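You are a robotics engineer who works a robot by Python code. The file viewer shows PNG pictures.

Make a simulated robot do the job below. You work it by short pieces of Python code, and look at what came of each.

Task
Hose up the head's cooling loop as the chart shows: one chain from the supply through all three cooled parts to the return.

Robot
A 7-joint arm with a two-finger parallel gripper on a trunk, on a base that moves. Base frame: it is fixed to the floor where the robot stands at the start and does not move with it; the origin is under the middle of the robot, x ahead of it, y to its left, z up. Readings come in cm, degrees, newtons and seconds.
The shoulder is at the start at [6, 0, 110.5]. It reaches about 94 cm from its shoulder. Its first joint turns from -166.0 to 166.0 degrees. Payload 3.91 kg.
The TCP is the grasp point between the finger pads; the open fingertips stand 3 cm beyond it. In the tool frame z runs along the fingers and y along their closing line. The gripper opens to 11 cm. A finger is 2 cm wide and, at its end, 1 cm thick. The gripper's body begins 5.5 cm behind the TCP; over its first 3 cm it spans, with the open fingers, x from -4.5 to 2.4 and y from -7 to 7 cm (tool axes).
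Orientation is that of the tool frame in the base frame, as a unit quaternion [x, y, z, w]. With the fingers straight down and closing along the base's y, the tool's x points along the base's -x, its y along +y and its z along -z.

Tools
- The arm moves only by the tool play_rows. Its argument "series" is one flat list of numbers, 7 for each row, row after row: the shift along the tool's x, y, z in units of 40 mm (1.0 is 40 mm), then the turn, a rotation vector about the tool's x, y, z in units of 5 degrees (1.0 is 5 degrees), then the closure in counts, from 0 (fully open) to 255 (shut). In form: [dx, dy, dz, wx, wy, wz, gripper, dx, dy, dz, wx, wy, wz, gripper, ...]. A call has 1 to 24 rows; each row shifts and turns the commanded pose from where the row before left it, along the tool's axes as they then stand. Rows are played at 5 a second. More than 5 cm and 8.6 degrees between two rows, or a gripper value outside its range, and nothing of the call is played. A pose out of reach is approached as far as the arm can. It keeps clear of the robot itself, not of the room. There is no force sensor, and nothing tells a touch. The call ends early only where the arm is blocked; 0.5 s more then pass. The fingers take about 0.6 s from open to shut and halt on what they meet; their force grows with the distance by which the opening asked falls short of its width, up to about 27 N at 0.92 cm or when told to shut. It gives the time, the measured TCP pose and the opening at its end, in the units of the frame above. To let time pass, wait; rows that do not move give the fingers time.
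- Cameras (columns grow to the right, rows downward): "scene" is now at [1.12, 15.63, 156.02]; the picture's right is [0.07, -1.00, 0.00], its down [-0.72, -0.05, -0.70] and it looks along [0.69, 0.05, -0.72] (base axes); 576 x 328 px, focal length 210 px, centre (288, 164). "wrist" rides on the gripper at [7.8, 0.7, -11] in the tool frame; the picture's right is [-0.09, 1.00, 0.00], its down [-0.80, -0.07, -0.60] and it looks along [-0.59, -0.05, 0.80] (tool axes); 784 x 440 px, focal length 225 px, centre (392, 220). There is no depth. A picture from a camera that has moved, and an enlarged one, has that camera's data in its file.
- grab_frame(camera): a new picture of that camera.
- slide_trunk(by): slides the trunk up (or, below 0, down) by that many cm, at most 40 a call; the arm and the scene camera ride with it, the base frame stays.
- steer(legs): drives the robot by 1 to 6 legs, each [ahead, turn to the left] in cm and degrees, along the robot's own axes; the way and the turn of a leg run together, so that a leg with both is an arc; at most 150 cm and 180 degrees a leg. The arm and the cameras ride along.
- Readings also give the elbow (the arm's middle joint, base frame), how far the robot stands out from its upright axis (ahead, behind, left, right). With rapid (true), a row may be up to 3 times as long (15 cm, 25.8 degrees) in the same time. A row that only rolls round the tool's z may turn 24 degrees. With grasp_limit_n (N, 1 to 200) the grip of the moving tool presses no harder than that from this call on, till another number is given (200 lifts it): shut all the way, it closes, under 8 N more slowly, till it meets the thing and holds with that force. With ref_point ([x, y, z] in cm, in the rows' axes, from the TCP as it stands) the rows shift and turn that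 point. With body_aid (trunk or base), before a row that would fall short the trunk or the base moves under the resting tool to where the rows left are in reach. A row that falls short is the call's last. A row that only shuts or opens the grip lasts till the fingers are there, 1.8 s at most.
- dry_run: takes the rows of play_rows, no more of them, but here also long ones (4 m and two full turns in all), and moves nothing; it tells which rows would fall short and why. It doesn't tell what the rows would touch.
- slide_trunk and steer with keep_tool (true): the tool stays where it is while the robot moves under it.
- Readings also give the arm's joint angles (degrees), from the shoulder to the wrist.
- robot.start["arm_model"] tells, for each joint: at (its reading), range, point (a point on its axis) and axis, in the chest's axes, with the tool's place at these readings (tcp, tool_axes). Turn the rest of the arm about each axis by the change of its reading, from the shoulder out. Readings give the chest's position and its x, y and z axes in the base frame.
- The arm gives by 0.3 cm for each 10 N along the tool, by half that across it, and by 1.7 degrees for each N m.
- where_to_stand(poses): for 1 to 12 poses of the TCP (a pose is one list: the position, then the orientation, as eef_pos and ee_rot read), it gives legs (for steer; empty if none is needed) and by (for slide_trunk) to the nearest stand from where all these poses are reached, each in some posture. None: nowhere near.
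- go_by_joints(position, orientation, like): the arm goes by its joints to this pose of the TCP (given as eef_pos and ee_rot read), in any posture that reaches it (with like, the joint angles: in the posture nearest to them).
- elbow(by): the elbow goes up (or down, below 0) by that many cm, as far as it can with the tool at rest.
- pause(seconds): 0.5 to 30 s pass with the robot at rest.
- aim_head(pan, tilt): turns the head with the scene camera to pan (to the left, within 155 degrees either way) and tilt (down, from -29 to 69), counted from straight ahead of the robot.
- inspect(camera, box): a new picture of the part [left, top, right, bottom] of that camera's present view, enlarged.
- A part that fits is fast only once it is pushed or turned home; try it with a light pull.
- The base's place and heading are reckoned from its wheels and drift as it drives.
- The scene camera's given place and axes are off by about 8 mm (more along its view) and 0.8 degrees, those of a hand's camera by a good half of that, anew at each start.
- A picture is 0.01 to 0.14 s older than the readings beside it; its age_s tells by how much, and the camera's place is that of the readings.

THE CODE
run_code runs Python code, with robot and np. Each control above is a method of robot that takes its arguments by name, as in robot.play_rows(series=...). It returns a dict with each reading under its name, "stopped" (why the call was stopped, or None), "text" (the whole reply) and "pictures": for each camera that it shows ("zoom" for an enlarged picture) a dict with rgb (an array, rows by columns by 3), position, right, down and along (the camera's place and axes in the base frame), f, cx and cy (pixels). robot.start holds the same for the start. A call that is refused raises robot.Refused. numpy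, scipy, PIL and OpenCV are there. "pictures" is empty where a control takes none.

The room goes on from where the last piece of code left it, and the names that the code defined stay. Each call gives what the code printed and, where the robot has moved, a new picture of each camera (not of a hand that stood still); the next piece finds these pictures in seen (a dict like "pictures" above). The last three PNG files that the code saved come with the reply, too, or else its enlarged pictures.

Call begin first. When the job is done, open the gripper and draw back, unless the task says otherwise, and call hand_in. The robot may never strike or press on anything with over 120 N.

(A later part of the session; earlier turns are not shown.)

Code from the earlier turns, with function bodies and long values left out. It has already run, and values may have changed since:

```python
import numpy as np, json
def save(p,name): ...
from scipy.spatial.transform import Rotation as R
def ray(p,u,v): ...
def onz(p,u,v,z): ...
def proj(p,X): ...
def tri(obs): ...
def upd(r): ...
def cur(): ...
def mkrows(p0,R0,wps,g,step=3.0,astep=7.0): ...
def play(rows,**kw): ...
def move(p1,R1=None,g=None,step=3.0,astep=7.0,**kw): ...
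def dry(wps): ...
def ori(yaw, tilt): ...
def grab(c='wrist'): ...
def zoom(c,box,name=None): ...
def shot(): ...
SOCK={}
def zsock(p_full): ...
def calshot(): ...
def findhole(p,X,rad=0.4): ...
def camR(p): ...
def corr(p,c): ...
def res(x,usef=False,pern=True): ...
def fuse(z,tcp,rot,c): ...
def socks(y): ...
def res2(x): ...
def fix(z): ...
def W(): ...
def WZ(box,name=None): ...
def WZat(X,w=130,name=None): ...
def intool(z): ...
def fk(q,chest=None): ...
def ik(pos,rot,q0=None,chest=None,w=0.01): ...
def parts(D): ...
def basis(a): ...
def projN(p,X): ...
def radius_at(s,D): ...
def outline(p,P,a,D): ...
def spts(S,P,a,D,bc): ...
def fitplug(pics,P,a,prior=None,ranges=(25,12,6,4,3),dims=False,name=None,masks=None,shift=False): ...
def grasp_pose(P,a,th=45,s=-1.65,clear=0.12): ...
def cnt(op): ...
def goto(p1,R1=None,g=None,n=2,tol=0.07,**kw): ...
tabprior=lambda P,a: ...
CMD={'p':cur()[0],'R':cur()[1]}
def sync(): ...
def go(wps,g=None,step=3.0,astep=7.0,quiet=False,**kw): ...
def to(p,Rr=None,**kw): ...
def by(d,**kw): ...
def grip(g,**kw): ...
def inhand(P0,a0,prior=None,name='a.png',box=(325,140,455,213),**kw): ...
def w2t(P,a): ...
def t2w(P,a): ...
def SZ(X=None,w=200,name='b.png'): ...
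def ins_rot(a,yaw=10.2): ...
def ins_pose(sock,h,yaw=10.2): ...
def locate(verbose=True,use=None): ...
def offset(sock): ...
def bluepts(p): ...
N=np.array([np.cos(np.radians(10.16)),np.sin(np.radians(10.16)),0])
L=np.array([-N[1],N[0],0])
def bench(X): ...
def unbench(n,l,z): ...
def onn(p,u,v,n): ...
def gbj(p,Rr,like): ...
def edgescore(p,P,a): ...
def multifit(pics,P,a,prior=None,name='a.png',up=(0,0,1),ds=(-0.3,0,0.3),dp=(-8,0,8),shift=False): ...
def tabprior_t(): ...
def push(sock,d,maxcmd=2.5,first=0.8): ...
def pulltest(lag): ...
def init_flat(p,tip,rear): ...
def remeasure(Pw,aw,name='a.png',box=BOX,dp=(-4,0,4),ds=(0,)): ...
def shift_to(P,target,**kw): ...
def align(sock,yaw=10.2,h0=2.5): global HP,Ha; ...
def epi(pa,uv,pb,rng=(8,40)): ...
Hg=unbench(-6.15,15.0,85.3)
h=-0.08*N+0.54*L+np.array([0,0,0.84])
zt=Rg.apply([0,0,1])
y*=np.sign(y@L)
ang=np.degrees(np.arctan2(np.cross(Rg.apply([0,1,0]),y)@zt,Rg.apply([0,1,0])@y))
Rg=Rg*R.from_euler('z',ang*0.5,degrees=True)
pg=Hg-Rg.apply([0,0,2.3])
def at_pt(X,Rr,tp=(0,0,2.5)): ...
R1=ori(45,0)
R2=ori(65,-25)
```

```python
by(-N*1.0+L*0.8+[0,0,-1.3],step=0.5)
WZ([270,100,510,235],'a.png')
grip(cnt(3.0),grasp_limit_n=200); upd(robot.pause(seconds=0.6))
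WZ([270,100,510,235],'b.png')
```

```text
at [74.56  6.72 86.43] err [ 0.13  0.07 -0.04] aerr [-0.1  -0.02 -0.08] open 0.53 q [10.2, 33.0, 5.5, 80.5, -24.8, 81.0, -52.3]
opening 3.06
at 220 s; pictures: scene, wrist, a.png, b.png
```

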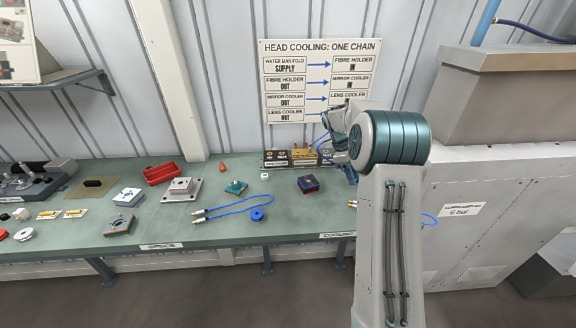

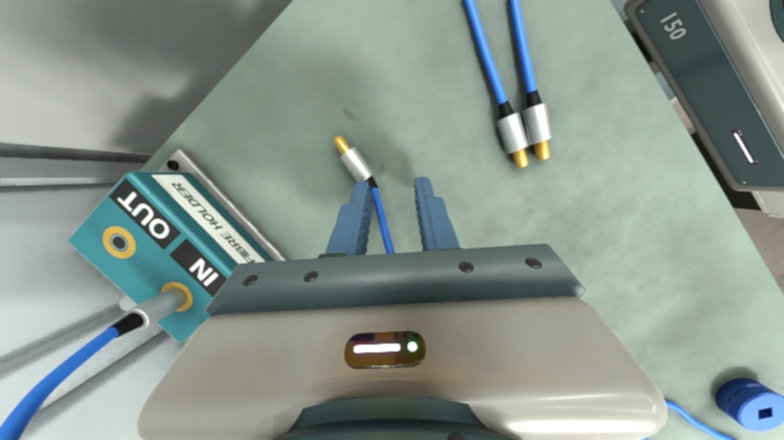

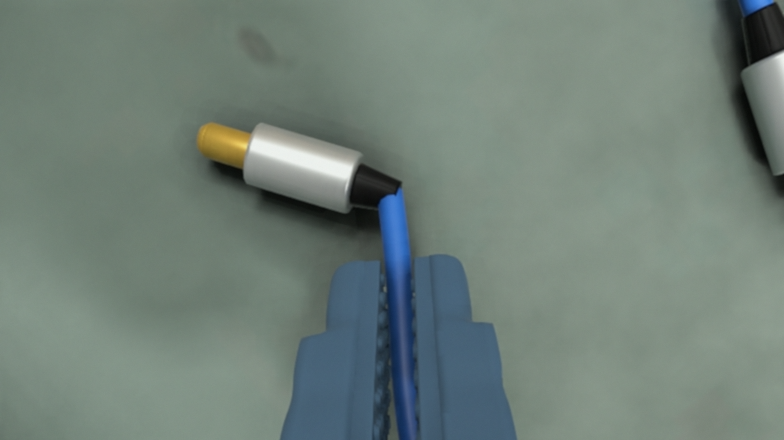

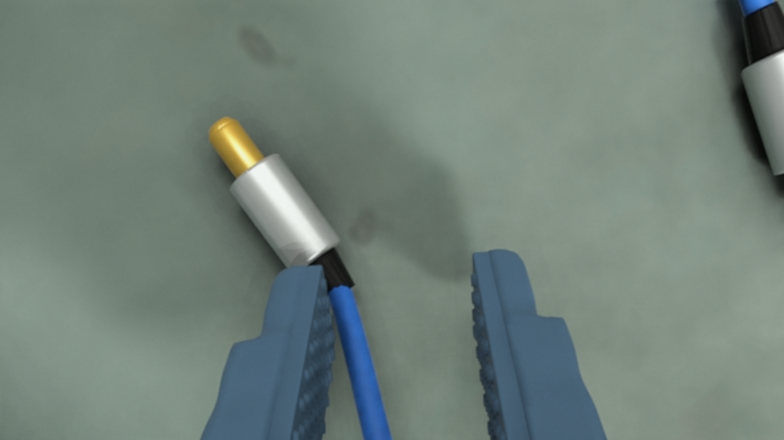

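```python
Z=WZ([310,125,440,198]); save(Z,'c.png')
Z1=WZ([270,100,510,235])
P,a,l=init_flat(Z1,(221,122),(341,287)); print(P,a,l)
PC1,aC1=multifit([Z],P,a,prior=tabprior,name='a.png',ds=(0,)); print(PC1,aC1,bench(PC1),np.degrees(np.arctan2(aC1[1],aC1[0])))
print(w2t(PC1-3.4*aC1,aC1)); print(bench(cur()[0]+cur()[1].apply([-1,0,3])))
```

```text
[75.31  1.33 82.82] [ 0.11 -0.99  0.  ] 4.49313286788808
scores [np.float64(1.68), np.float64(1.67), np.float64(1.67)]
[75.39  1.42 82.72] [ 0.11 -0.99  0.03] [-14.37   4.35  82.72] -83.70100356733438
(array([-0.38, -1.35,  3.9 ]), array([ 0.79, -0.52,  0.33]))
[-14.71   9.29  83.16]
at 220 s; pictures: c.png, a.png
```

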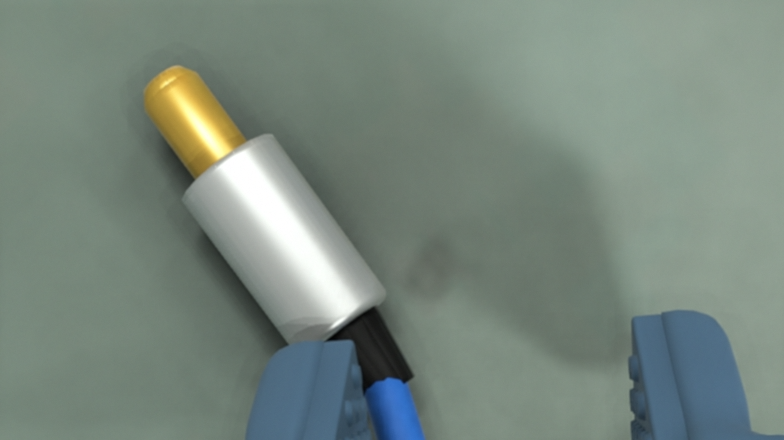

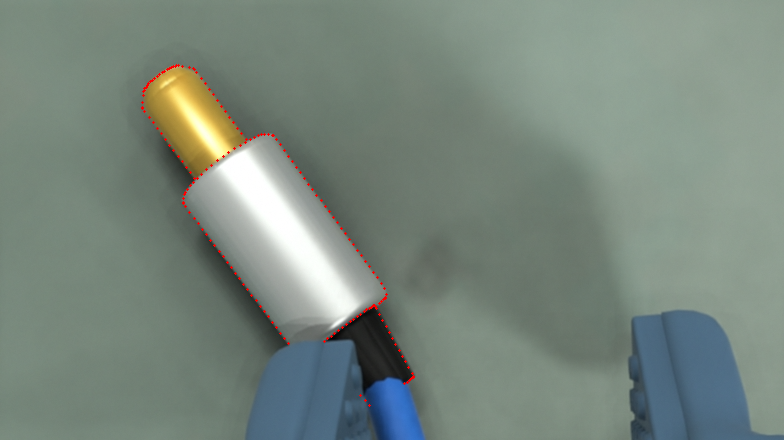

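```python
a0=np.array([np.cos(np.radians(-88)),np.sin(np.radians(-88)),0])
pg,Rg=grasp_pose(PC1,a0,th=62,s=-3.0,clear=1.6)
to(pg,Rg,step=0.6,astep=4)
pg,Rg=grasp_pose(PC1,a0,th=48,s=-1.65,clear=1.6)
to(pg,Rg,step=0.6,astep=4)
WZ([300,140,480,241],'b.png')
P,a,PC1,aC1=remeasure(PC1,aC1); SZ([78,8,90],150,'c.png')
```

```text
at [75.23  4.84 86.73] err [-0.03 -0.1  -0.09] aerr [-0.33  0.09 -0.27] open 3.06 q [12.0, 28.5, 8.1, 88.5, -34.6, 69.5, -71.5]
at [75.21  4.49 86.5 ] err [-0.07  0.16 -0.1 ] aerr [-0.02  0.05 -0.28] open 3.06 q [6.8, 30.6, 5.9, 90.0, -47.0, 73.4, -62.7]
scores []
Traceback (most recent call last):
  File "code69", line 8, in <module>
    P,a,PC1,aC1=remeasure(PC1,aC1); SZ([78,8,90],150,'c.png')
                ~~~~~~~~~^^^^^^^^^
  File "code53", line 6, in remeasure
    P,a=multifit([intool(Z)],Pt,at,prior=tabprior_t(),name=name,ds=ds,dp=dp); Pw,aw=t2w(P,a); print('tool',P,a,'world',Pw,aw); return P,a,Pw,aw
        ~~~~~~~~^^^^^^^^^^^^^^^^^^^^^^^^^^^^^^^^^^^^^^^^^^^^^^^^^^^^^^^^^^^^
  File "code40", line 23, in multifit
    P,a,_=fitplug(pics,best[0][1],best[0][2],prior=prior,ranges=(4,3),name=name,shift=shift); return P,a
                       ~~~~^^^
IndexError: list index out of range
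at 224 s; pictures: scene, wrist, b.png
```

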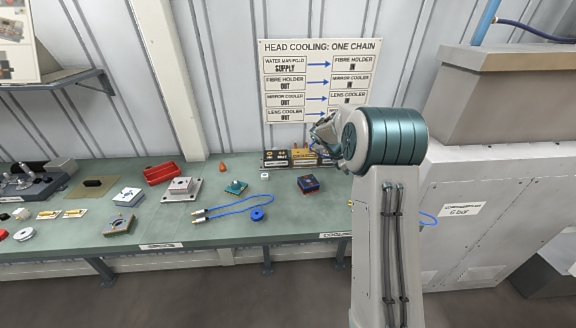

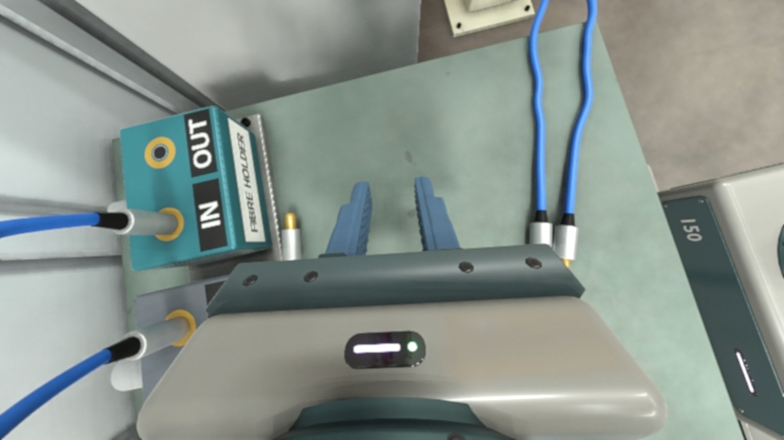

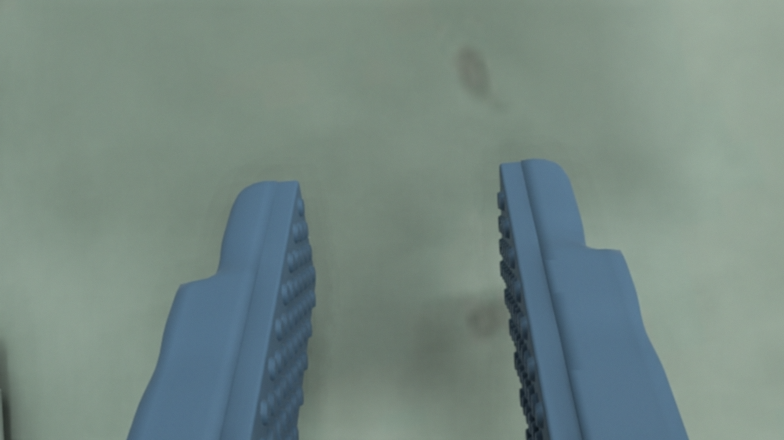

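```python
Za=WZ([225,180,355,253])
by(-N*2+[0,0,4],step=1.5)
to([70,3,94],ori(45,0),step=1.5,astep=6)
to([70,0,95],ori(30,35),step=1.5,astep=6)
Wb=W(); Zb=WZat([83.3,7,83.5],130,'a.png')
Ss=SZ([82,12,88],96,'b.png')
print(bench(onz(Za,395,205,82.82)))
```

```text
at [73.24  4.07 90.55] err [-0.08  0.09 -0.05] aerr [ 0.08  0.1  -0.39] open 3.06 q [7.2, 25.4, 6.1, 91.7, -45.9, 75.8, -65.5]
at [69.87  3.05 94.03] err [-0.13  0.05  0.03] aerr [-0.23 -0.34 -0.33] open 3.06 q [23.5, 17.4, 5.5, 88.9, -2.0, 73.5, -51.6]
at [70.07 -0.01 95.08] err [ 0.07 -0.01  0.08] aerr [-0.12 -0.07 -0.28] open 3.06 q [38.1, 7.5, 5.4, 106.6, 35.7, 48.5, -71.8]
[-5.89  5.02 82.82]
at 229 s; pictures: scene, wrist, a.png, b.png
```

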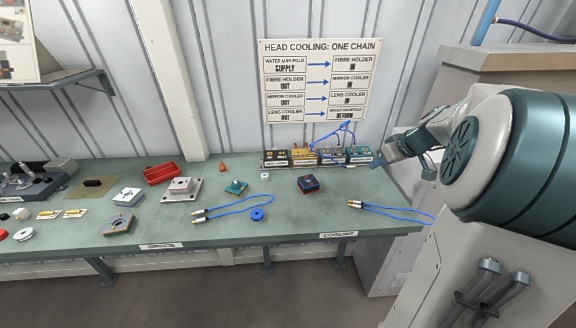

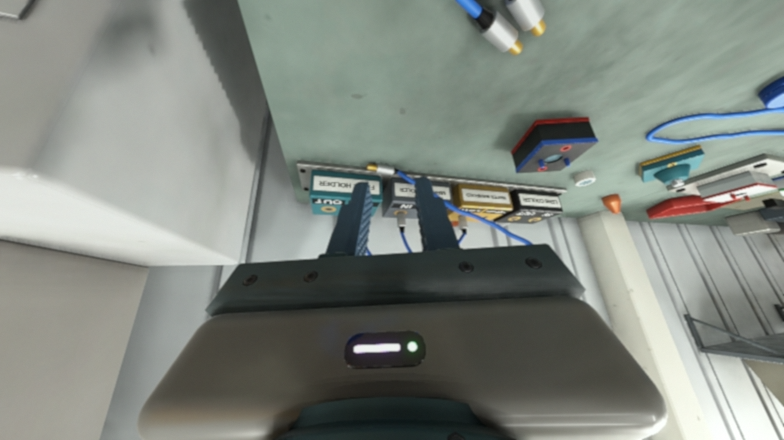

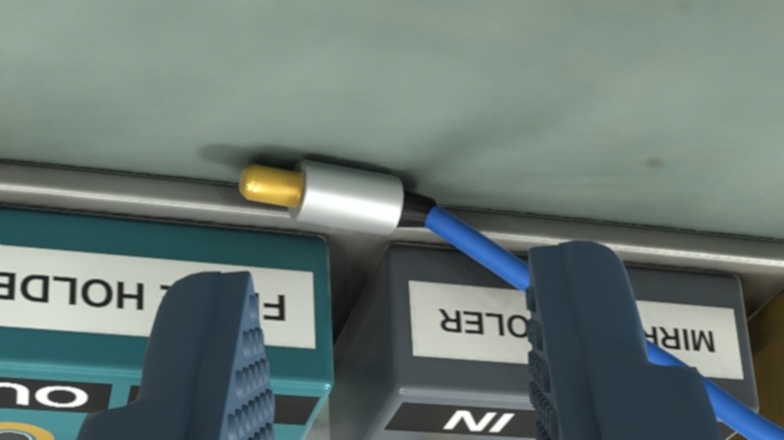

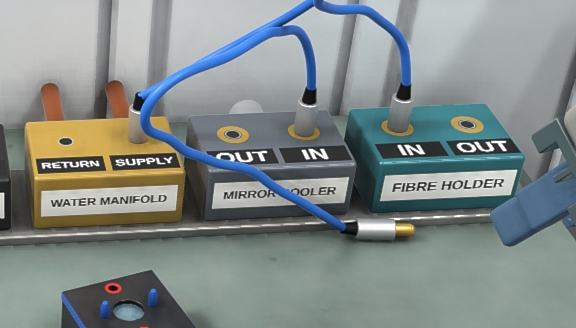

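```python
P,a,l=init_flat(Zb,(246,182),(430,212)); print(P,a,l)
PC1,aC1=multifit([Zb],P,a,prior=tabprior,ds=(0,),dp=(0,),name='a.png'); print(PC1,aC1,bench(PC1),bench(PC1-3.4*aC1))
off=np.array([347,228])-proj(Ss,PC1-3.4*aC1); print(off,np.array([232,134])-proj(Ss,SOCK['Mout']))
Sc=dict(Ss); Sc['cx']+=off[0]; Sc['cy']+=off[1]
for uv in [(330,218),(310,206),(290,194),(265,178),(240,167),(200,156),(160,135)]:
    print(uv,[bench(x) for x in epi(Sc,uv,Zb,rng=(60,95))],[bench(x) for x in epi(Sc,uv,Wb,rng=(60,95))])
```

```text
[83.73  4.69 82.82] [ 0.07 -1.    0.  ] 4.537267103566488
scores [np.float64(1.75)]
[83.58  4.7  82.91] [-0.06 -1.    0.08] [-5.73  6.13 82.91] [-4.95  9.43 82.65]
[7.33 4.51] [-2.33  2.39]
(330, 218) [array([-4.92, 10.71, 83.53]), array([-3.85, 10.29, 82.73])] [array([-5.82, 11.07, 84.2 ]), array([-4.71, 10.63, 83.37])]
(310, 206) [array([-4.31, 11.99, 84.14]), array([-4.12, 11.92, 84.  ])] [array([-3.94, 11.85, 83.87])]
(290, 194) [array([-6.63, 14.3 , 86.85])] [array([-6.55, 14.27, 86.8 ])]
(265, 178) [array([-7.4 , 16.32, 88.71]), array([-6.65, 16.07, 88.18])] [array([-7.65, 16.4 , 88.88]), array([-6.65, 16.07, 88.18])]
(240, 167) [array([-5.02, 17.28, 88.  ])] [array([-10.84,  19.01,  91.95]), array([-9.82, 18.71, 91.26]), array([-9.45, 18.6 , 91.  ]), array([-9.12, 18.5 , 90.78]), array([-6.7 , 17.78, 89.14]), array([-4.16, 17.03, 87.41])]
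(200, 156) [] [array([-9.53, 21.12, 91.97]), array([-8.08, 20.74, 91.  ]), array([-6.54, 20.35, 89.98]), array([-6.16, 20.25, 89.73]), array([-5.69, 20.13, 89.41]), array([-5.12, 19.99, 89.04]), array([-4.26, 19.77, 88.47]), array([-3.56, 19.59, 88.  ]), array([-3.09, 19.47, 87.69]), array([-2.52, 19.32, 87.31]), array([-1.94, 19.17, 86.92])]
(160, 135) [] [array([-9.38, 23.58, 93.45]), array([-7.88, 23.26, 92.49])]
at 229 s; pictures: a.png
```

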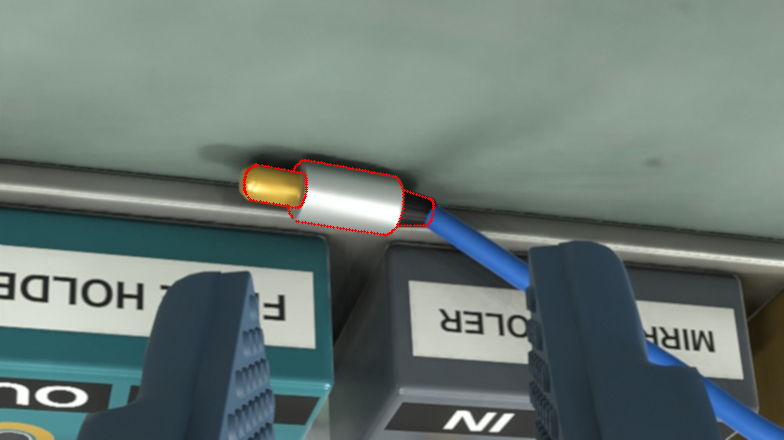

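```python
R1=ori(85,10)
to(unbench(-12,3,92),R1,step=1.5,astep=6)
Wc=W(); Zc=WZat(unbench(-5.3,10,84),150,'b.png')
P,a,l=init_flat(Zb,(246,182),(430,212))
PC1,aC1=multifit([Zb,Zc],unbench(-5.6,6.1,82.82),-L,prior=tabprior,ds=(-.2,0,.2),dp=(-5,0,5),name='a.png',shift=True); print(PC1,aC1,bench(PC1),bench(PC1-3.4*aC1))
for uv in [(450,225),(480,246),(515,272),(665,362),(715,398),(760,430)]:
    print(uv,[bench(x) for x in epi(Zb,uv,Zc)],[bench(x) for x in epi(Zb,uv,Wc)])
```

```text
at [77.87  0.37 92.  ] err [-0.09 -0.14  0.  ] aerr [-0.26 -0.04 -0.05] open 3.06 q [29.4, 32.3, 9.0, 69.9, 5.1, 79.2, -96.9]
scores [np.float64(1.53), np.float64(1.47), np.float64(1.46), np.float64(1.45), np.float64(1.45), np.float64(1.45), np.float64(1.45), np.float64(1.44), np.float64(1.21)]
[83.65  4.62 82.84] [ 0.05 -1.    0.  ] [-5.68  6.04 82.84] [-5.26  9.42 82.83]
(450, 225) [] []
(480, 246) [] []
(515, 272) [] []
(665, 362) [] []
(715, 398) [] []
(760, 430) [] []
at 232 s; pictures: scene, wrist, b.png, a.png
```

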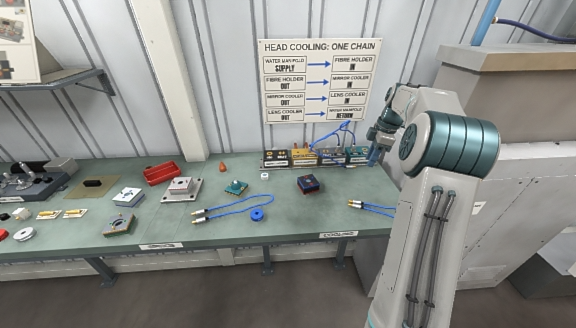

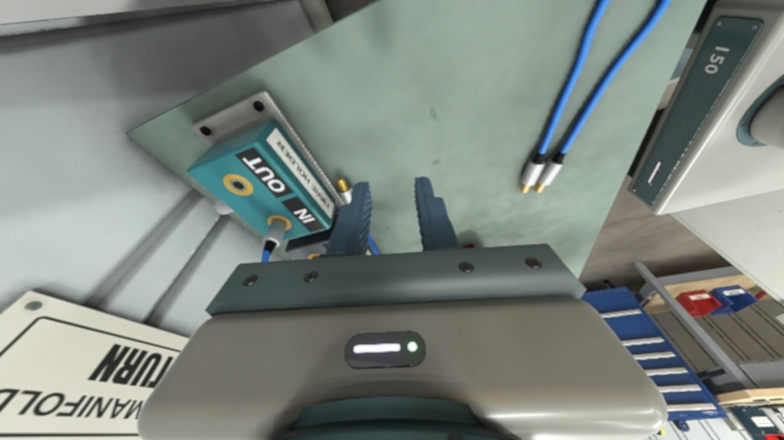

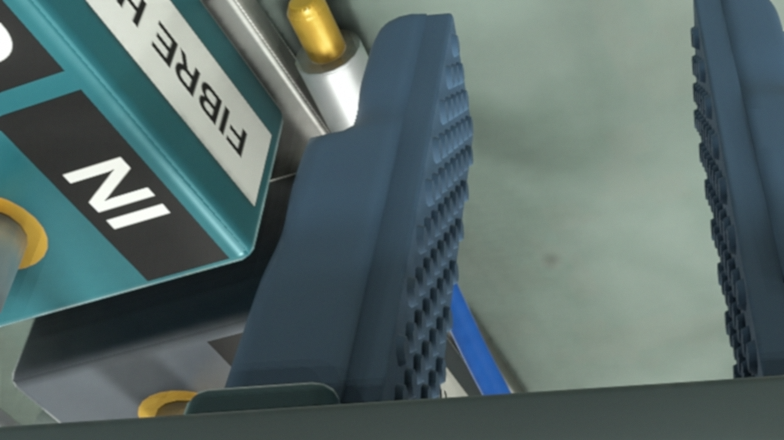

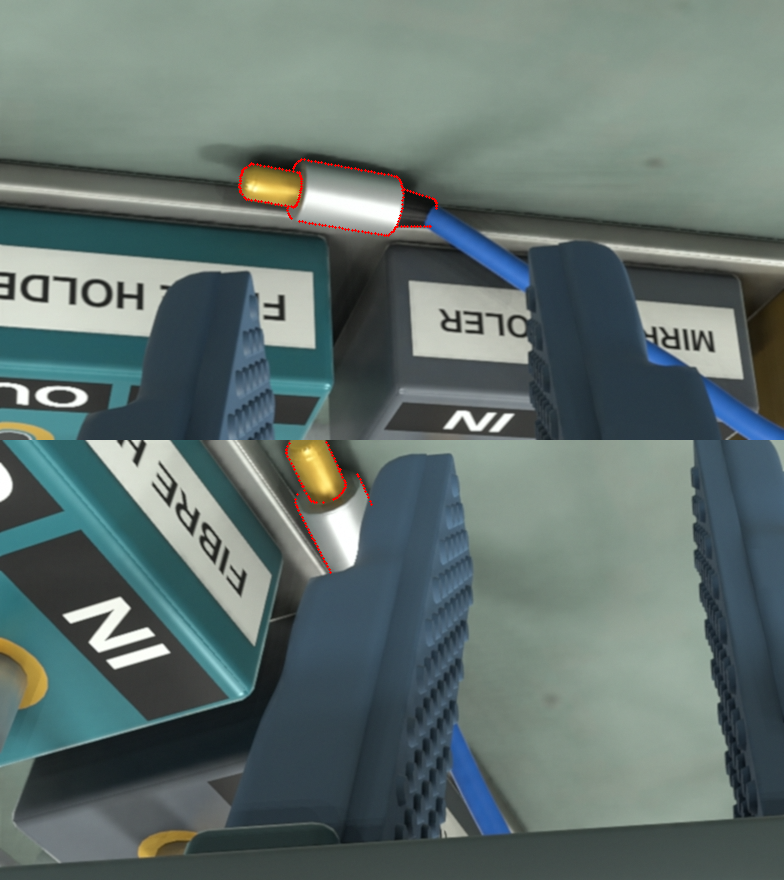

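```python
grip(cnt(8))
Wc=W(); Zc=WZat(unbench(-5.3,10,84),150,'b.png')
for uv in [(450,225),(480,246),(515,272),(665,362),(715,398),(760,430)]:
    print(uv,[bench(x) for x in epi(Zb,uv,Zc)],[bench(x) for x in epi(Zb,uv,Wc)])
```

```text
opening 7.98
(450, 225) [array([-5.54,  9.79, 83.31])] []
(480, 246) [array([-5.68, 10.45, 83.88])] [array([-5.73, 10.43, 83.91])]
(515, 272) [array([-5.88, 11.2 , 84.6 ])] [array([-5.87, 11.2 , 84.6 ])]
(665, 362) [] []
(715, 398) [] []
(760, 430) [] []
at 232 s; pictures: scene, wrist, b.png
```

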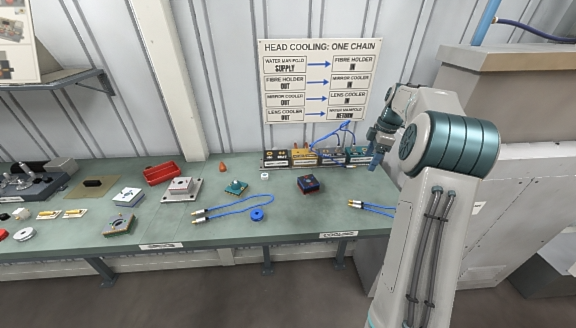

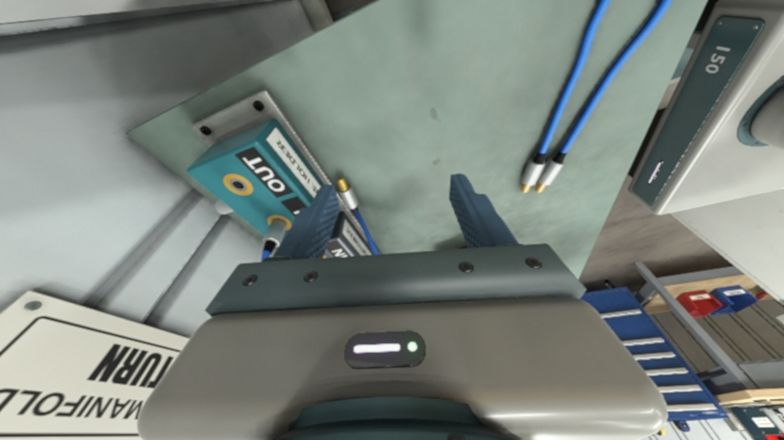

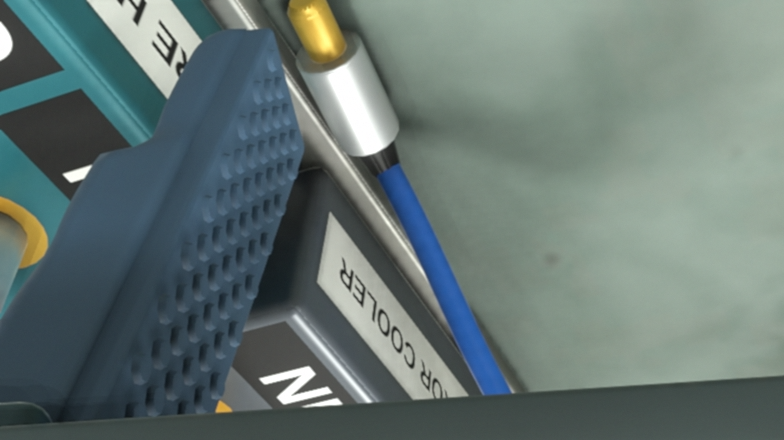

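```python
Hg=unbench(-6.08,12.0,85.35); h=-0.2*N+0.71*L+np.array([0,0,0.67])
Rg=ori(10,42)*R.from_euler('z',-30,degrees=True)
pg=Hg-Rg.apply([0,0,2.3])-N*0.05
for s_ in [-2,-1,0,1,2,3,5,8]: print(s_,Rg.inv().apply(Hg+h*s_-pg))
for c in [(1,2.4,3),(-1,2.4,3),(1,-2.4,3),(-1,-2.4,3)]: print(bench(pg+Rg.apply(c)))
print('cam',bench(pg+Rg.apply([9.3,0.7,-12.5])))
grip(cnt(2.9))
to(unbench(-15,6,93),ori(30,30),step=1.5,astep=6)
to(pg-N*5+[0,0,3],Rg,step=1.5,astep=6)
to(pg-N*1.5+[0,0,1.0],Rg,step=1.0)
WZ([300,140,480,241],'a.png')
```

```text
-2 [ 1.19 -0.95  3.6 ]
-1 [ 0.58 -0.48  2.97]
0 [-0.03 -0.02  2.33]
1 [-0.65  0.45  1.7 ]
2 [-1.26  0.91  1.07]
3 [-1.87  1.38  0.43]
5 [-3.1   2.31 -0.83]
8 [-4.94  3.7  -2.73]
[-7.19 13.58 83.45]
[-5.9  14.58 84.61]
[-5.42  9.42 85.05]
[-4.13 10.42 86.21]
cam [-22.29   8.    90.73]
opening 2.89
at [74.4   3.06 92.94] err [-0.08  0.12 -0.06] aerr [ 0.05  0.04 -0.24] open 2.89 q [30.3, 14.0, 4.9, 99.8, 26.8, 47.3, -59.7]
at [75.63  9.24 89.96] err [-0.08 -0.02 -0.1 ] aerr [-0.34 -0.01 -0.04] open 2.89 q [25.0, 10.6, 10.7, 114.6, 28.2, 15.8, -69.1]
at [79.09  9.93 87.94] err [-0.07  0.06 -0.12] aerr [-0.24  0.02  0.  ] open 2.89 q [22.1, 16.7, 9.2, 109.7, 25.8, 14.2, -66.4]
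at 239 s; pictures: scene, wrist, a.png
```

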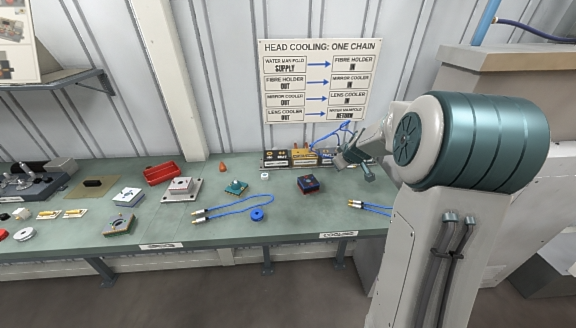

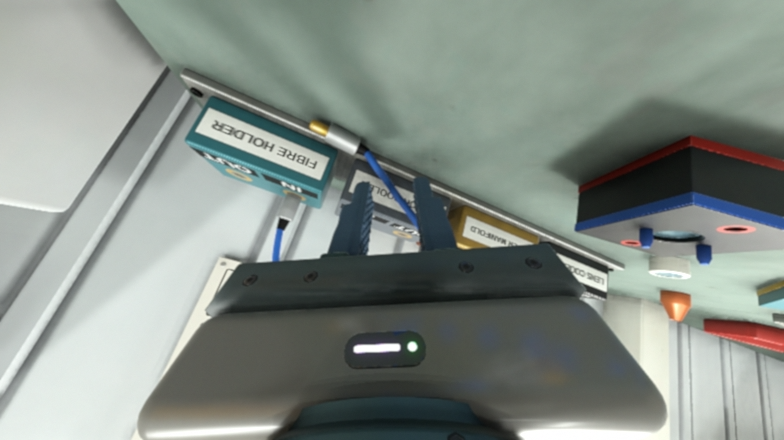

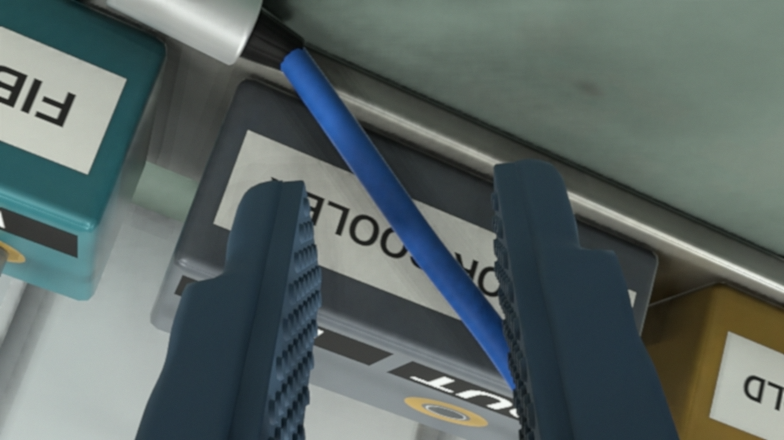

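```python
to(pg,Rg,step=0.5)
grip(255,grasp_limit_n=8)
by(-N*3+[0,0,5],step=1.0)
WZ([270,100,510,235],'a.png')
R1=ori(12,10); R2=ori(10,-15)
go([(at_pt([72,11,91],R1),R1),(at_pt([61.5,13.5,90.5],R2),R2)],step=1.2,astep=4)
WZ([270,100,510,235],'b.png'); SZ([72,12,90],170,'c.png')
```

```text
at [80.69 10.14 86.96] err [ 0.05  0.   -0.1 ] aerr [-0.27  0.16 -0.04] open 2.89 q [20.8, 19.4, 8.5, 107.5, 25.0, 13.5, -65.5]
opening 0.53
at [77.64  9.81 91.95] err [-0.04  0.2  -0.11] aerr [ 0.04 -0.01 -0.01] open 0.56 q [21.0, 11.8, 7.3, 109.2, 23.6, 19.5, -63.2]
at [62.17 13.7  92.65] err [ 0.03  0.09 -0.26] aerr [-0.2   0.09 -0.03] open 0.56 q [1.2, 13.8, -5.0, 97.1, -0.4, 84.2, -5.2]
at 250 s; pictures: scene, wrist, a.png, b.png, c.png
```

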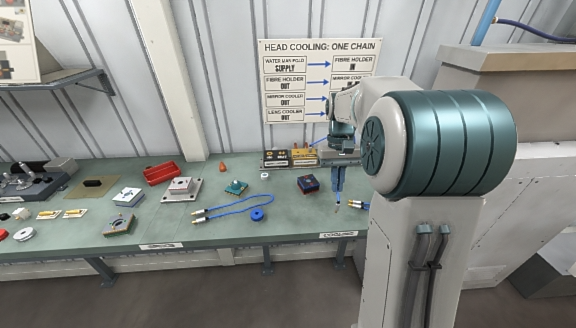

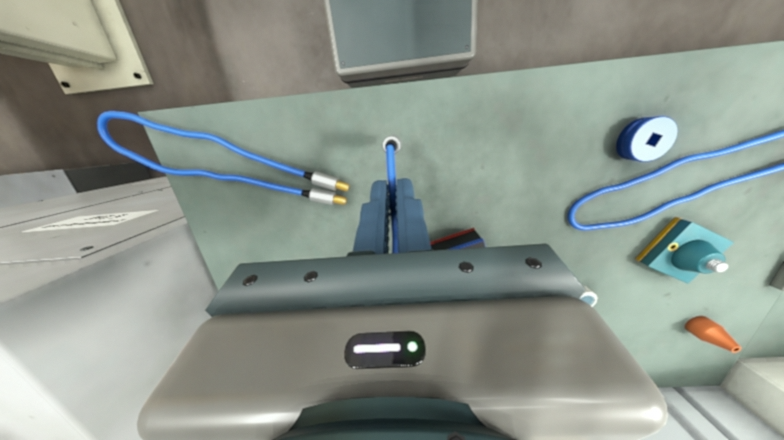

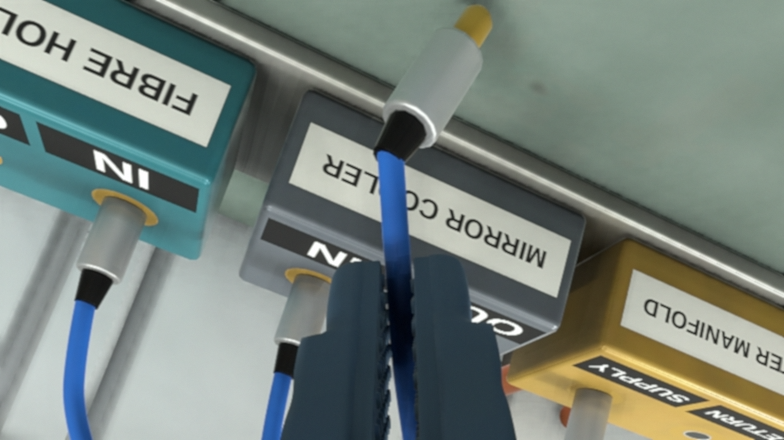

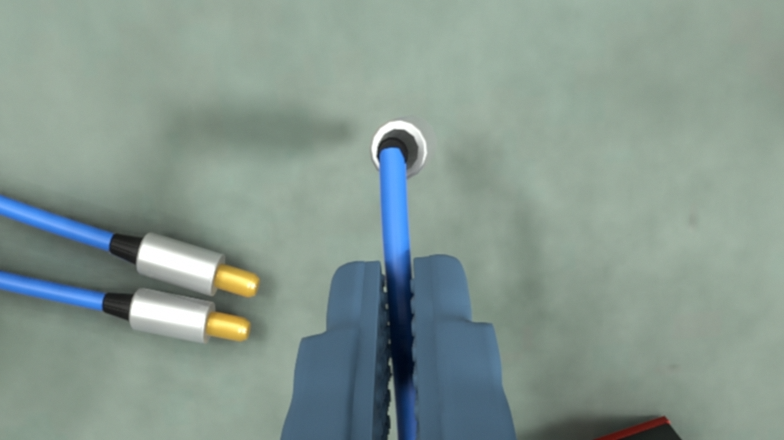

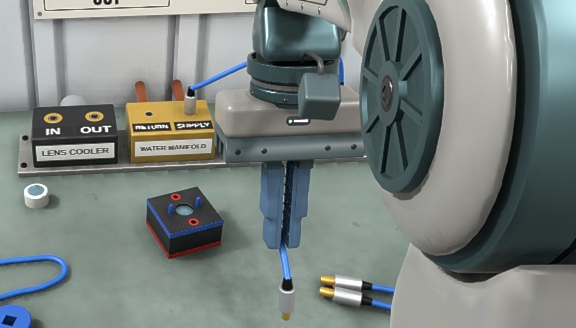

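```python
Z=WZ([330,110,460,183]); T=intool(Z)
m=bluepts(Z)
# relief end: on the tool's mid-plane, about 3.7 cm from the pinch
o,d=ray(T,*((np.array([393,147])/784*240+[270,100]-[330,110])*784/130))
ts=np.arange(10,22,0.5); X=o+ts[:,None]*d
for t_,x in zip(ts,X):
    if abs(np.linalg.norm(x-[0,0,2.4])-3.9)<0.5: print(t_,x,t2w(x,x)[0])
by(-N*1.3,step=1.0)
p0=CMD['p'].copy()
wps=[(p0+[0,0,-1.0],CMD['R'])]
for ph in [15,30,45,60]:
    wps.append((p0+[0,0,-1.2-4.5*(1-np.cos(np.radians(ph)))]+N*(4.65*np.sin(np.radians(ph))),CMD['R']))
go(wps,step=0.7)
WZ([270,100,510,235],'b.png'); SZ([62,12,86],110,'c.png')
```

```text
13.0 [3.9  0.23 1.08] [58.15 13.22 92.63]
13.5 [3.75 0.21 1.55] [58.17 13.21 92.13]
14.0 [3.59 0.19 2.03] [58.2  13.19 91.63]
14.5 [3.44 0.18 2.5 ] [58.23 13.18 91.13]
16.5 [2.83 0.11 4.41] [58.33 13.12 89.13]
17.0 [2.67 0.09 4.88] [58.36 13.11 88.64]
17.5 [2.52 0.07 5.36] [58.39 13.09 88.14]
18.0 [2.37 0.05 5.83] [58.41 13.08 87.64]
at [60.86 13.44 92.82] err [ 0.    0.06 -0.09] aerr [-0.18  0.09  0.09] open 0.56 q [1.3, 11.9, -5.0, 99.7, -0.5, 83.5, -5.3]
at [64.86 14.2  89.43] err [ 0.04  0.11 -0.03] aerr [-0.18  0.09  0.09] open 0.56 q [1.4, 19.4, -4.8, 95.0, 0.0, 80.8, -5.3]
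at 257 s; pictures: scene, wrist, b.png, c.png
```

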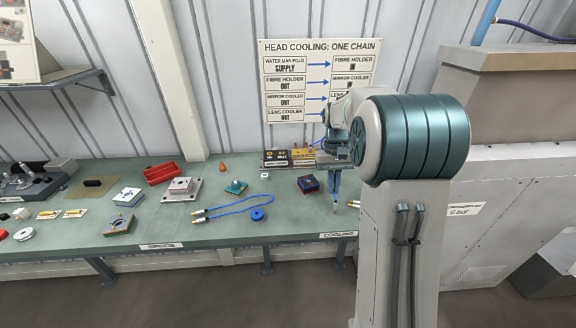

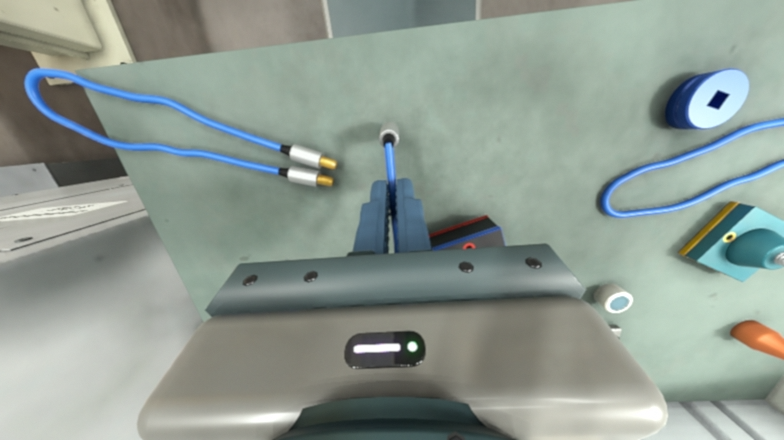

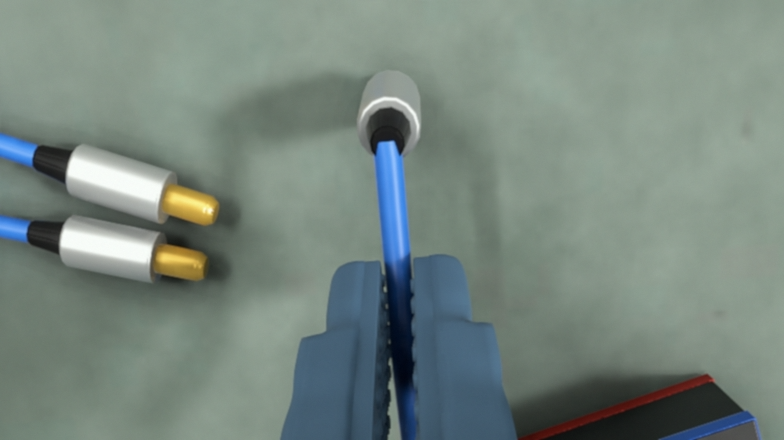

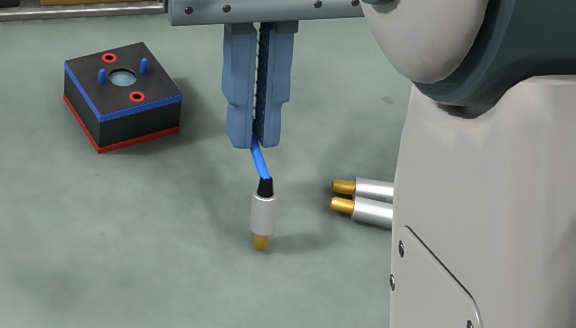

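```python
Z=WZ([330,110,460,183]); Ss=SZ([62,12,86],110,None)
Z1=WZ([270,100,510,235])
print('D tips',tri([(Z1,212,212),(Ss,335,204)]),tri([(Z1,202,266),(Ss,335,187)]))
print('relief',tri([(Z1,386,143),(Ss,266,178)]))
print('tip',onz(Ss,261,245,82.35))
```

```text
D tips (array([63.37,  8.6 , 81.93]), [0.09, 0.09]) (array([64.91,  8.34, 81.86]), [0.04, 0.04])
relief (array([60.94, 13.48, 86.17]), [0.01, 0.01])
tip [59.2  13.42 82.35]
at 257 s; pictures: 706_zoom.png, 708_zoom.png, 709_zoom.png
```

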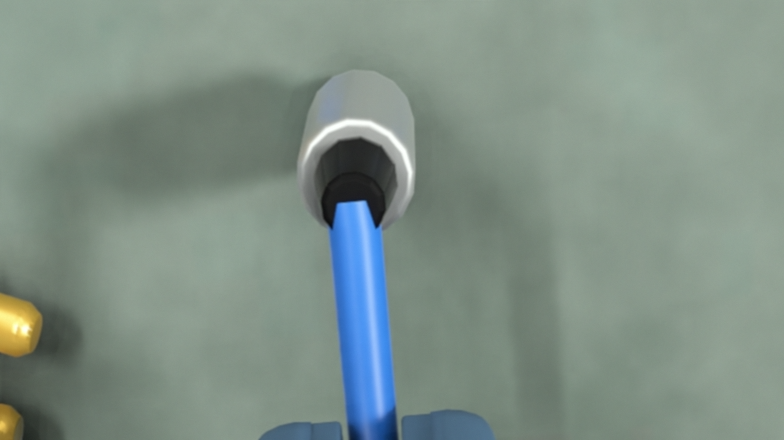

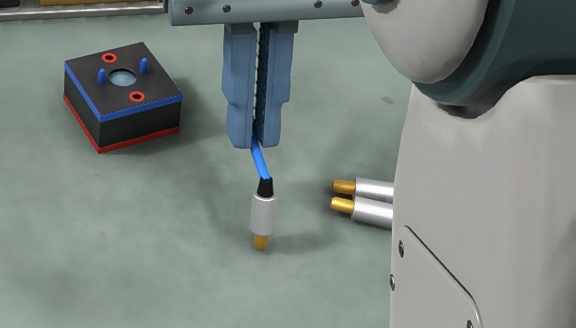

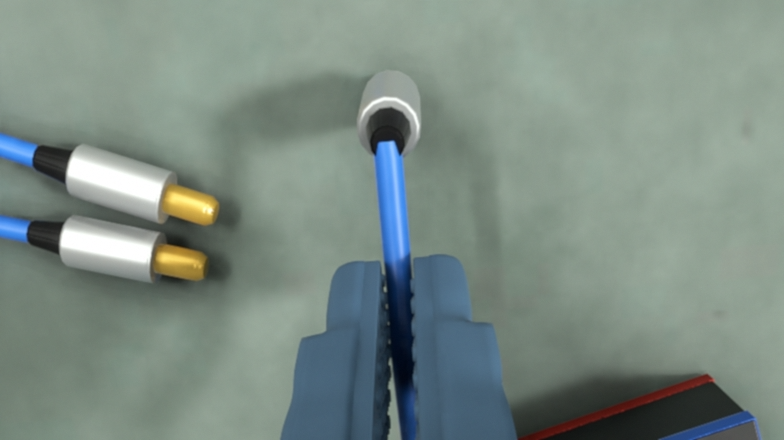

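```python
p0=CMD['p'].copy(); wps=[]; D0=np.array([np.cos(np.radians(4)),np.sin(np.radians(4)),0])
for ph in [35,50,65,80]:
    wps.append((p0+[0,0,-4.5*(np.cos(np.radians(22))-np.cos(np.radians(ph)))]+D0*4.65*(np.sin(np.radians(ph))-np.sin(np.radians(22))),CMD['R']))
go(wps,step=0.6)
print(cur()[0]+cur()[1].apply([-1,0,3]))
Z1=WZ([270,80,510,215],'b.png'); SZ([62,12,86],110,'c.png')
```

```text
at [67.68 14.31 85.97] err [ 0.03  0.02 -0.1 ] aerr [-0.18  0.09  0.09] open 0.56 q [1.9, 25.0, -4.7, 92.2, 0.4, 77.9, -5.7]
[67.86 14.33 82.81]
at 259 s; pictures: scene, wrist, b.png, c.png
```

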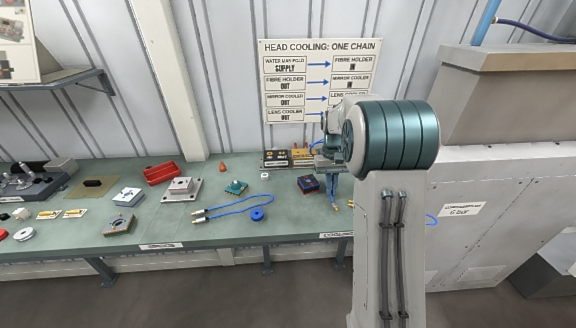

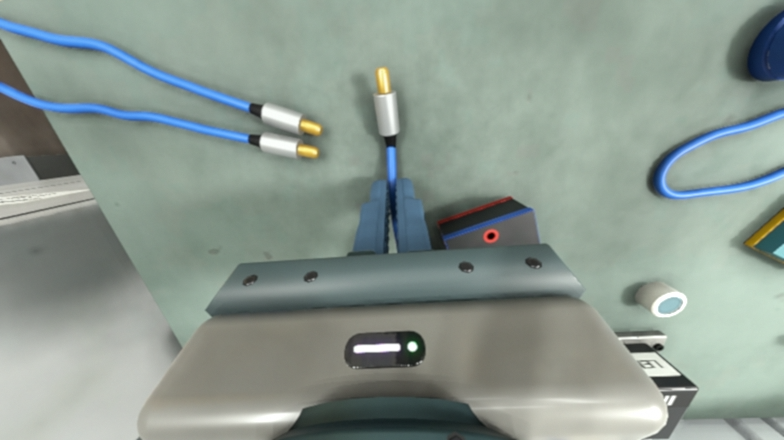

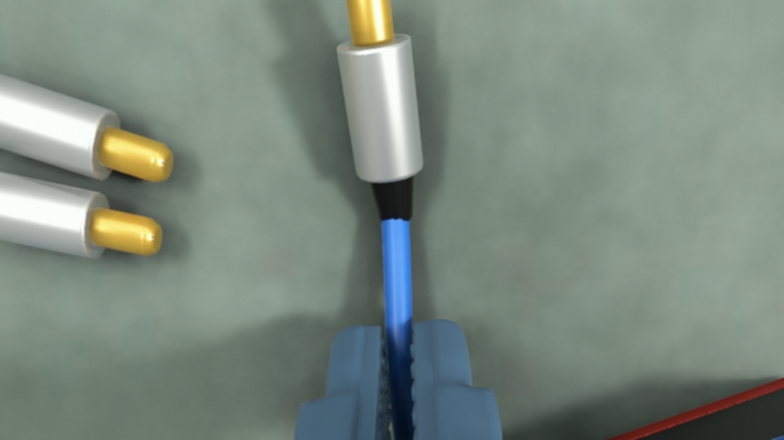

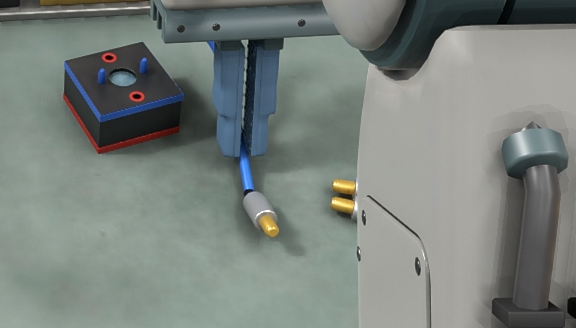

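```python
grip(cnt(1.3),grasp_limit_n=200)
by([0,0,-0.35],step=0.3)
grip(cnt(2.4)); upd(robot.pause(seconds=0.6))
Z1=WZ([270,60,510,195],'b.png'); SZ([62,12,86],110,'c.png')
```

```text
opening 1.26
at [67.72 14.27 85.72] err [ 0.07 -0.02 -0.  ] aerr [-0.18  0.09  0.09] open 1.26 q [1.8, 25.2, -4.7, 92.5, 0.4, 77.4, -5.6]
opening 2.46
at 262 s; pictures: scene, wrist, b.png, c.png
```

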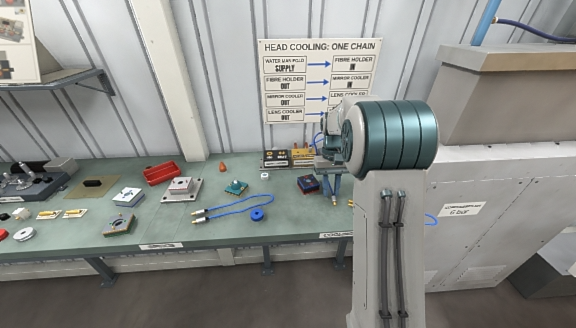

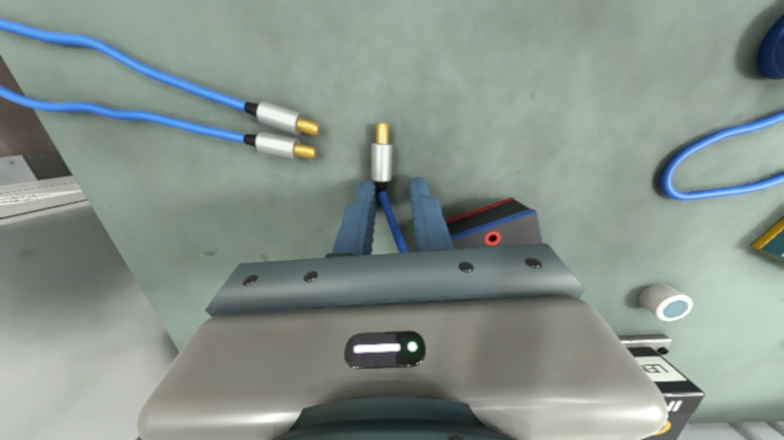

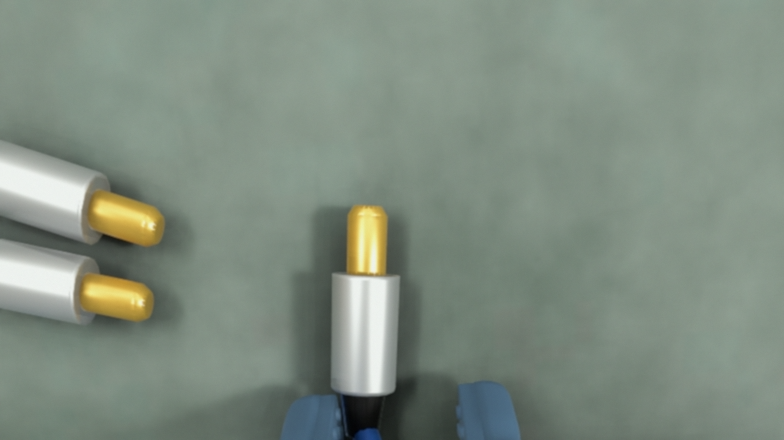

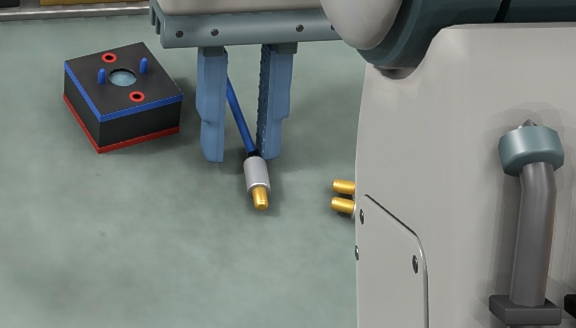

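```python
Z=WZ([317,120,447,193]); 
P,a,l=init_flat(Z1,(368,207),(361,432)); print(P,a,l)
PC1,aC1=multifit([Z],P,a,prior=tabprior,name='a.png',ds=(0,)); print(PC1,aC1,np.degrees(np.arctan2(aC1[1],aC1[0])))
print('rear centre in tool',w2t(PC1-2.4*aC1,aC1))
WZ([317,160,447,233],'b.png')
```

```text
[63.78 13.14 82.82] [-1.   -0.04  0.  ] 4.582753004049217
scores [np.float64(1.67), np.float64(1.66), np.float64(1.65)]
[63.81 13.15 82.93] [-1.   -0.04  0.08] -177.7548407103227
rear centre in tool (array([ 0.84, -0.72,  3.33]), array([0.98, 0.14, 0.18]))
at 262 s; pictures: a.png, b.png
```

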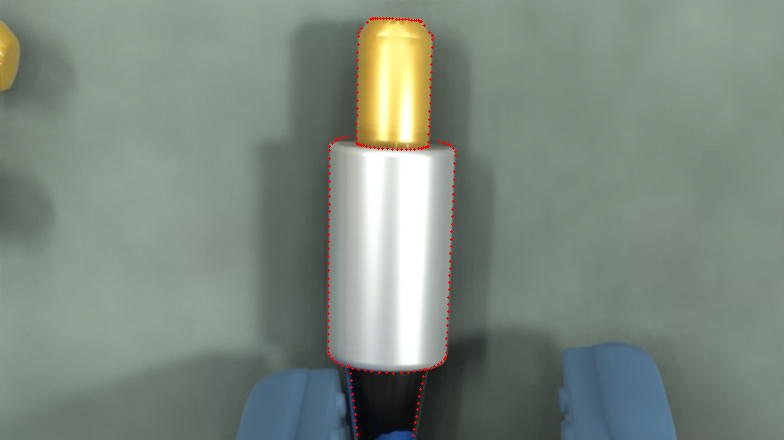

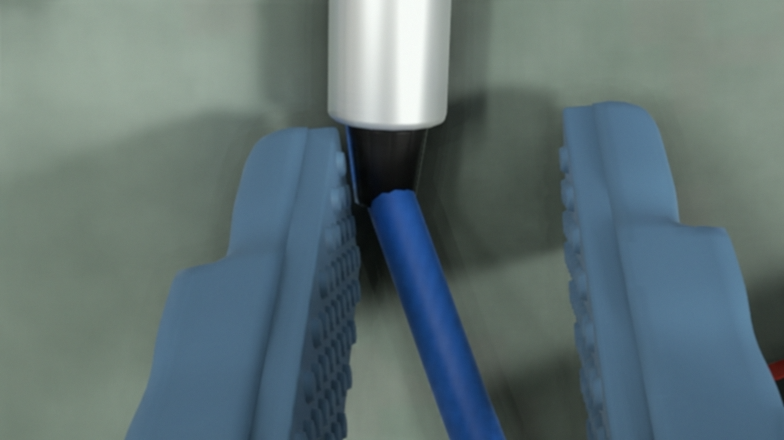

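```python
by([1.0,0.03,0],step=0.3); upd(robot.pause(seconds=0.5))
WZ([317,130,447,203],'b.png')
```

```text
at [68.81 14.42 85.63] err [ 0.16  0.1  -0.09] aerr [-0.18  0.09  0.09] open 2.46 q [2.0, 26.7, -4.7, 90.0, 0.5, 78.3, -5.7]
at 264 s; pictures: scene, wrist, b.png
```

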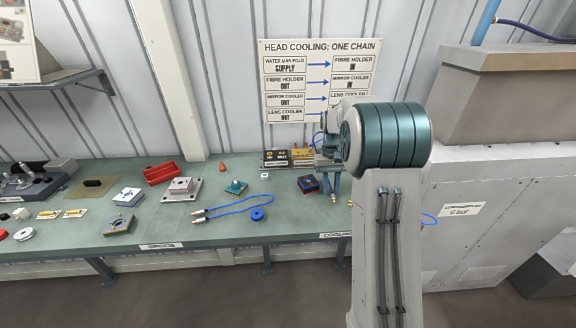

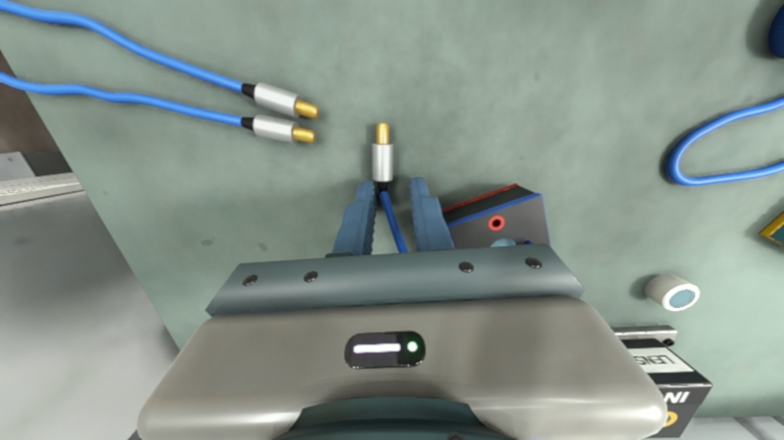

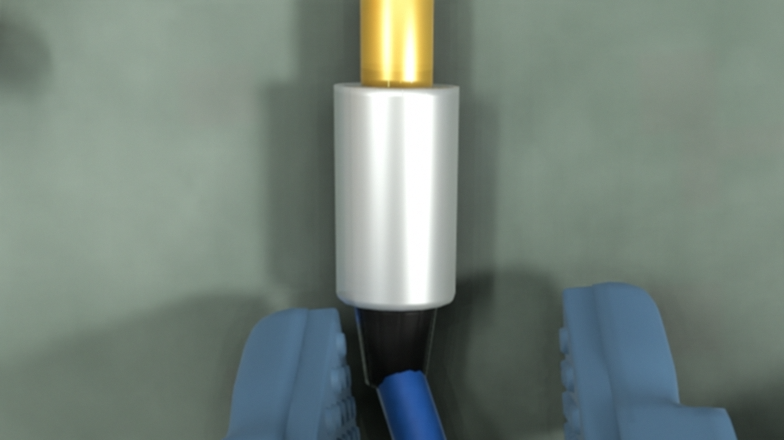

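```python
SZ([74,15,92],120,'c.png')
```

```text
at 264 s; pictures: c.png
```

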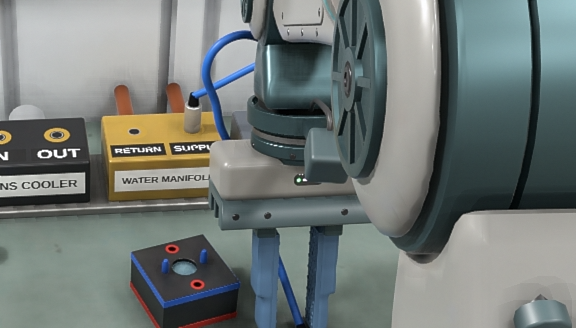

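```python
c=CMD['p']+CMD['R'].apply([1,0,3]); print(c)
R1=ori(10,6); c[2]=82.45
to(c-R1.apply([1,0,3]),R1,step=0.4,astep=3); upd(robot.pause(seconds=0.5))
WZ([317,130,447,203],'a.png')
by([0.7,0.05,0],step=0.3); upd(robot.pause(seconds=0.5))
WZ([317,130,447,203],'b.png'); SZ([74,15,92],120,'c.png')
```

```text
[66.94 14.02 83.08]
at [67.77 14.28 85.5 ] err [ 0.16  0.14 -0.04] aerr [-0.08  0.24 -0.12] open 2.46 q [2.6, 14.7, -4.4, 107.6, 2.2, 52.0, -7.1]
at [68.38 14.25 85.51] err [ 0.07  0.06 -0.03] aerr [-0.09  0.35 -0.12] open 2.46 q [2.6, 15.7, -4.4, 106.0, 2.3, 52.6, -7.1]
at 267 s; pictures: scene, wrist, a.png, b.png, c.png
```

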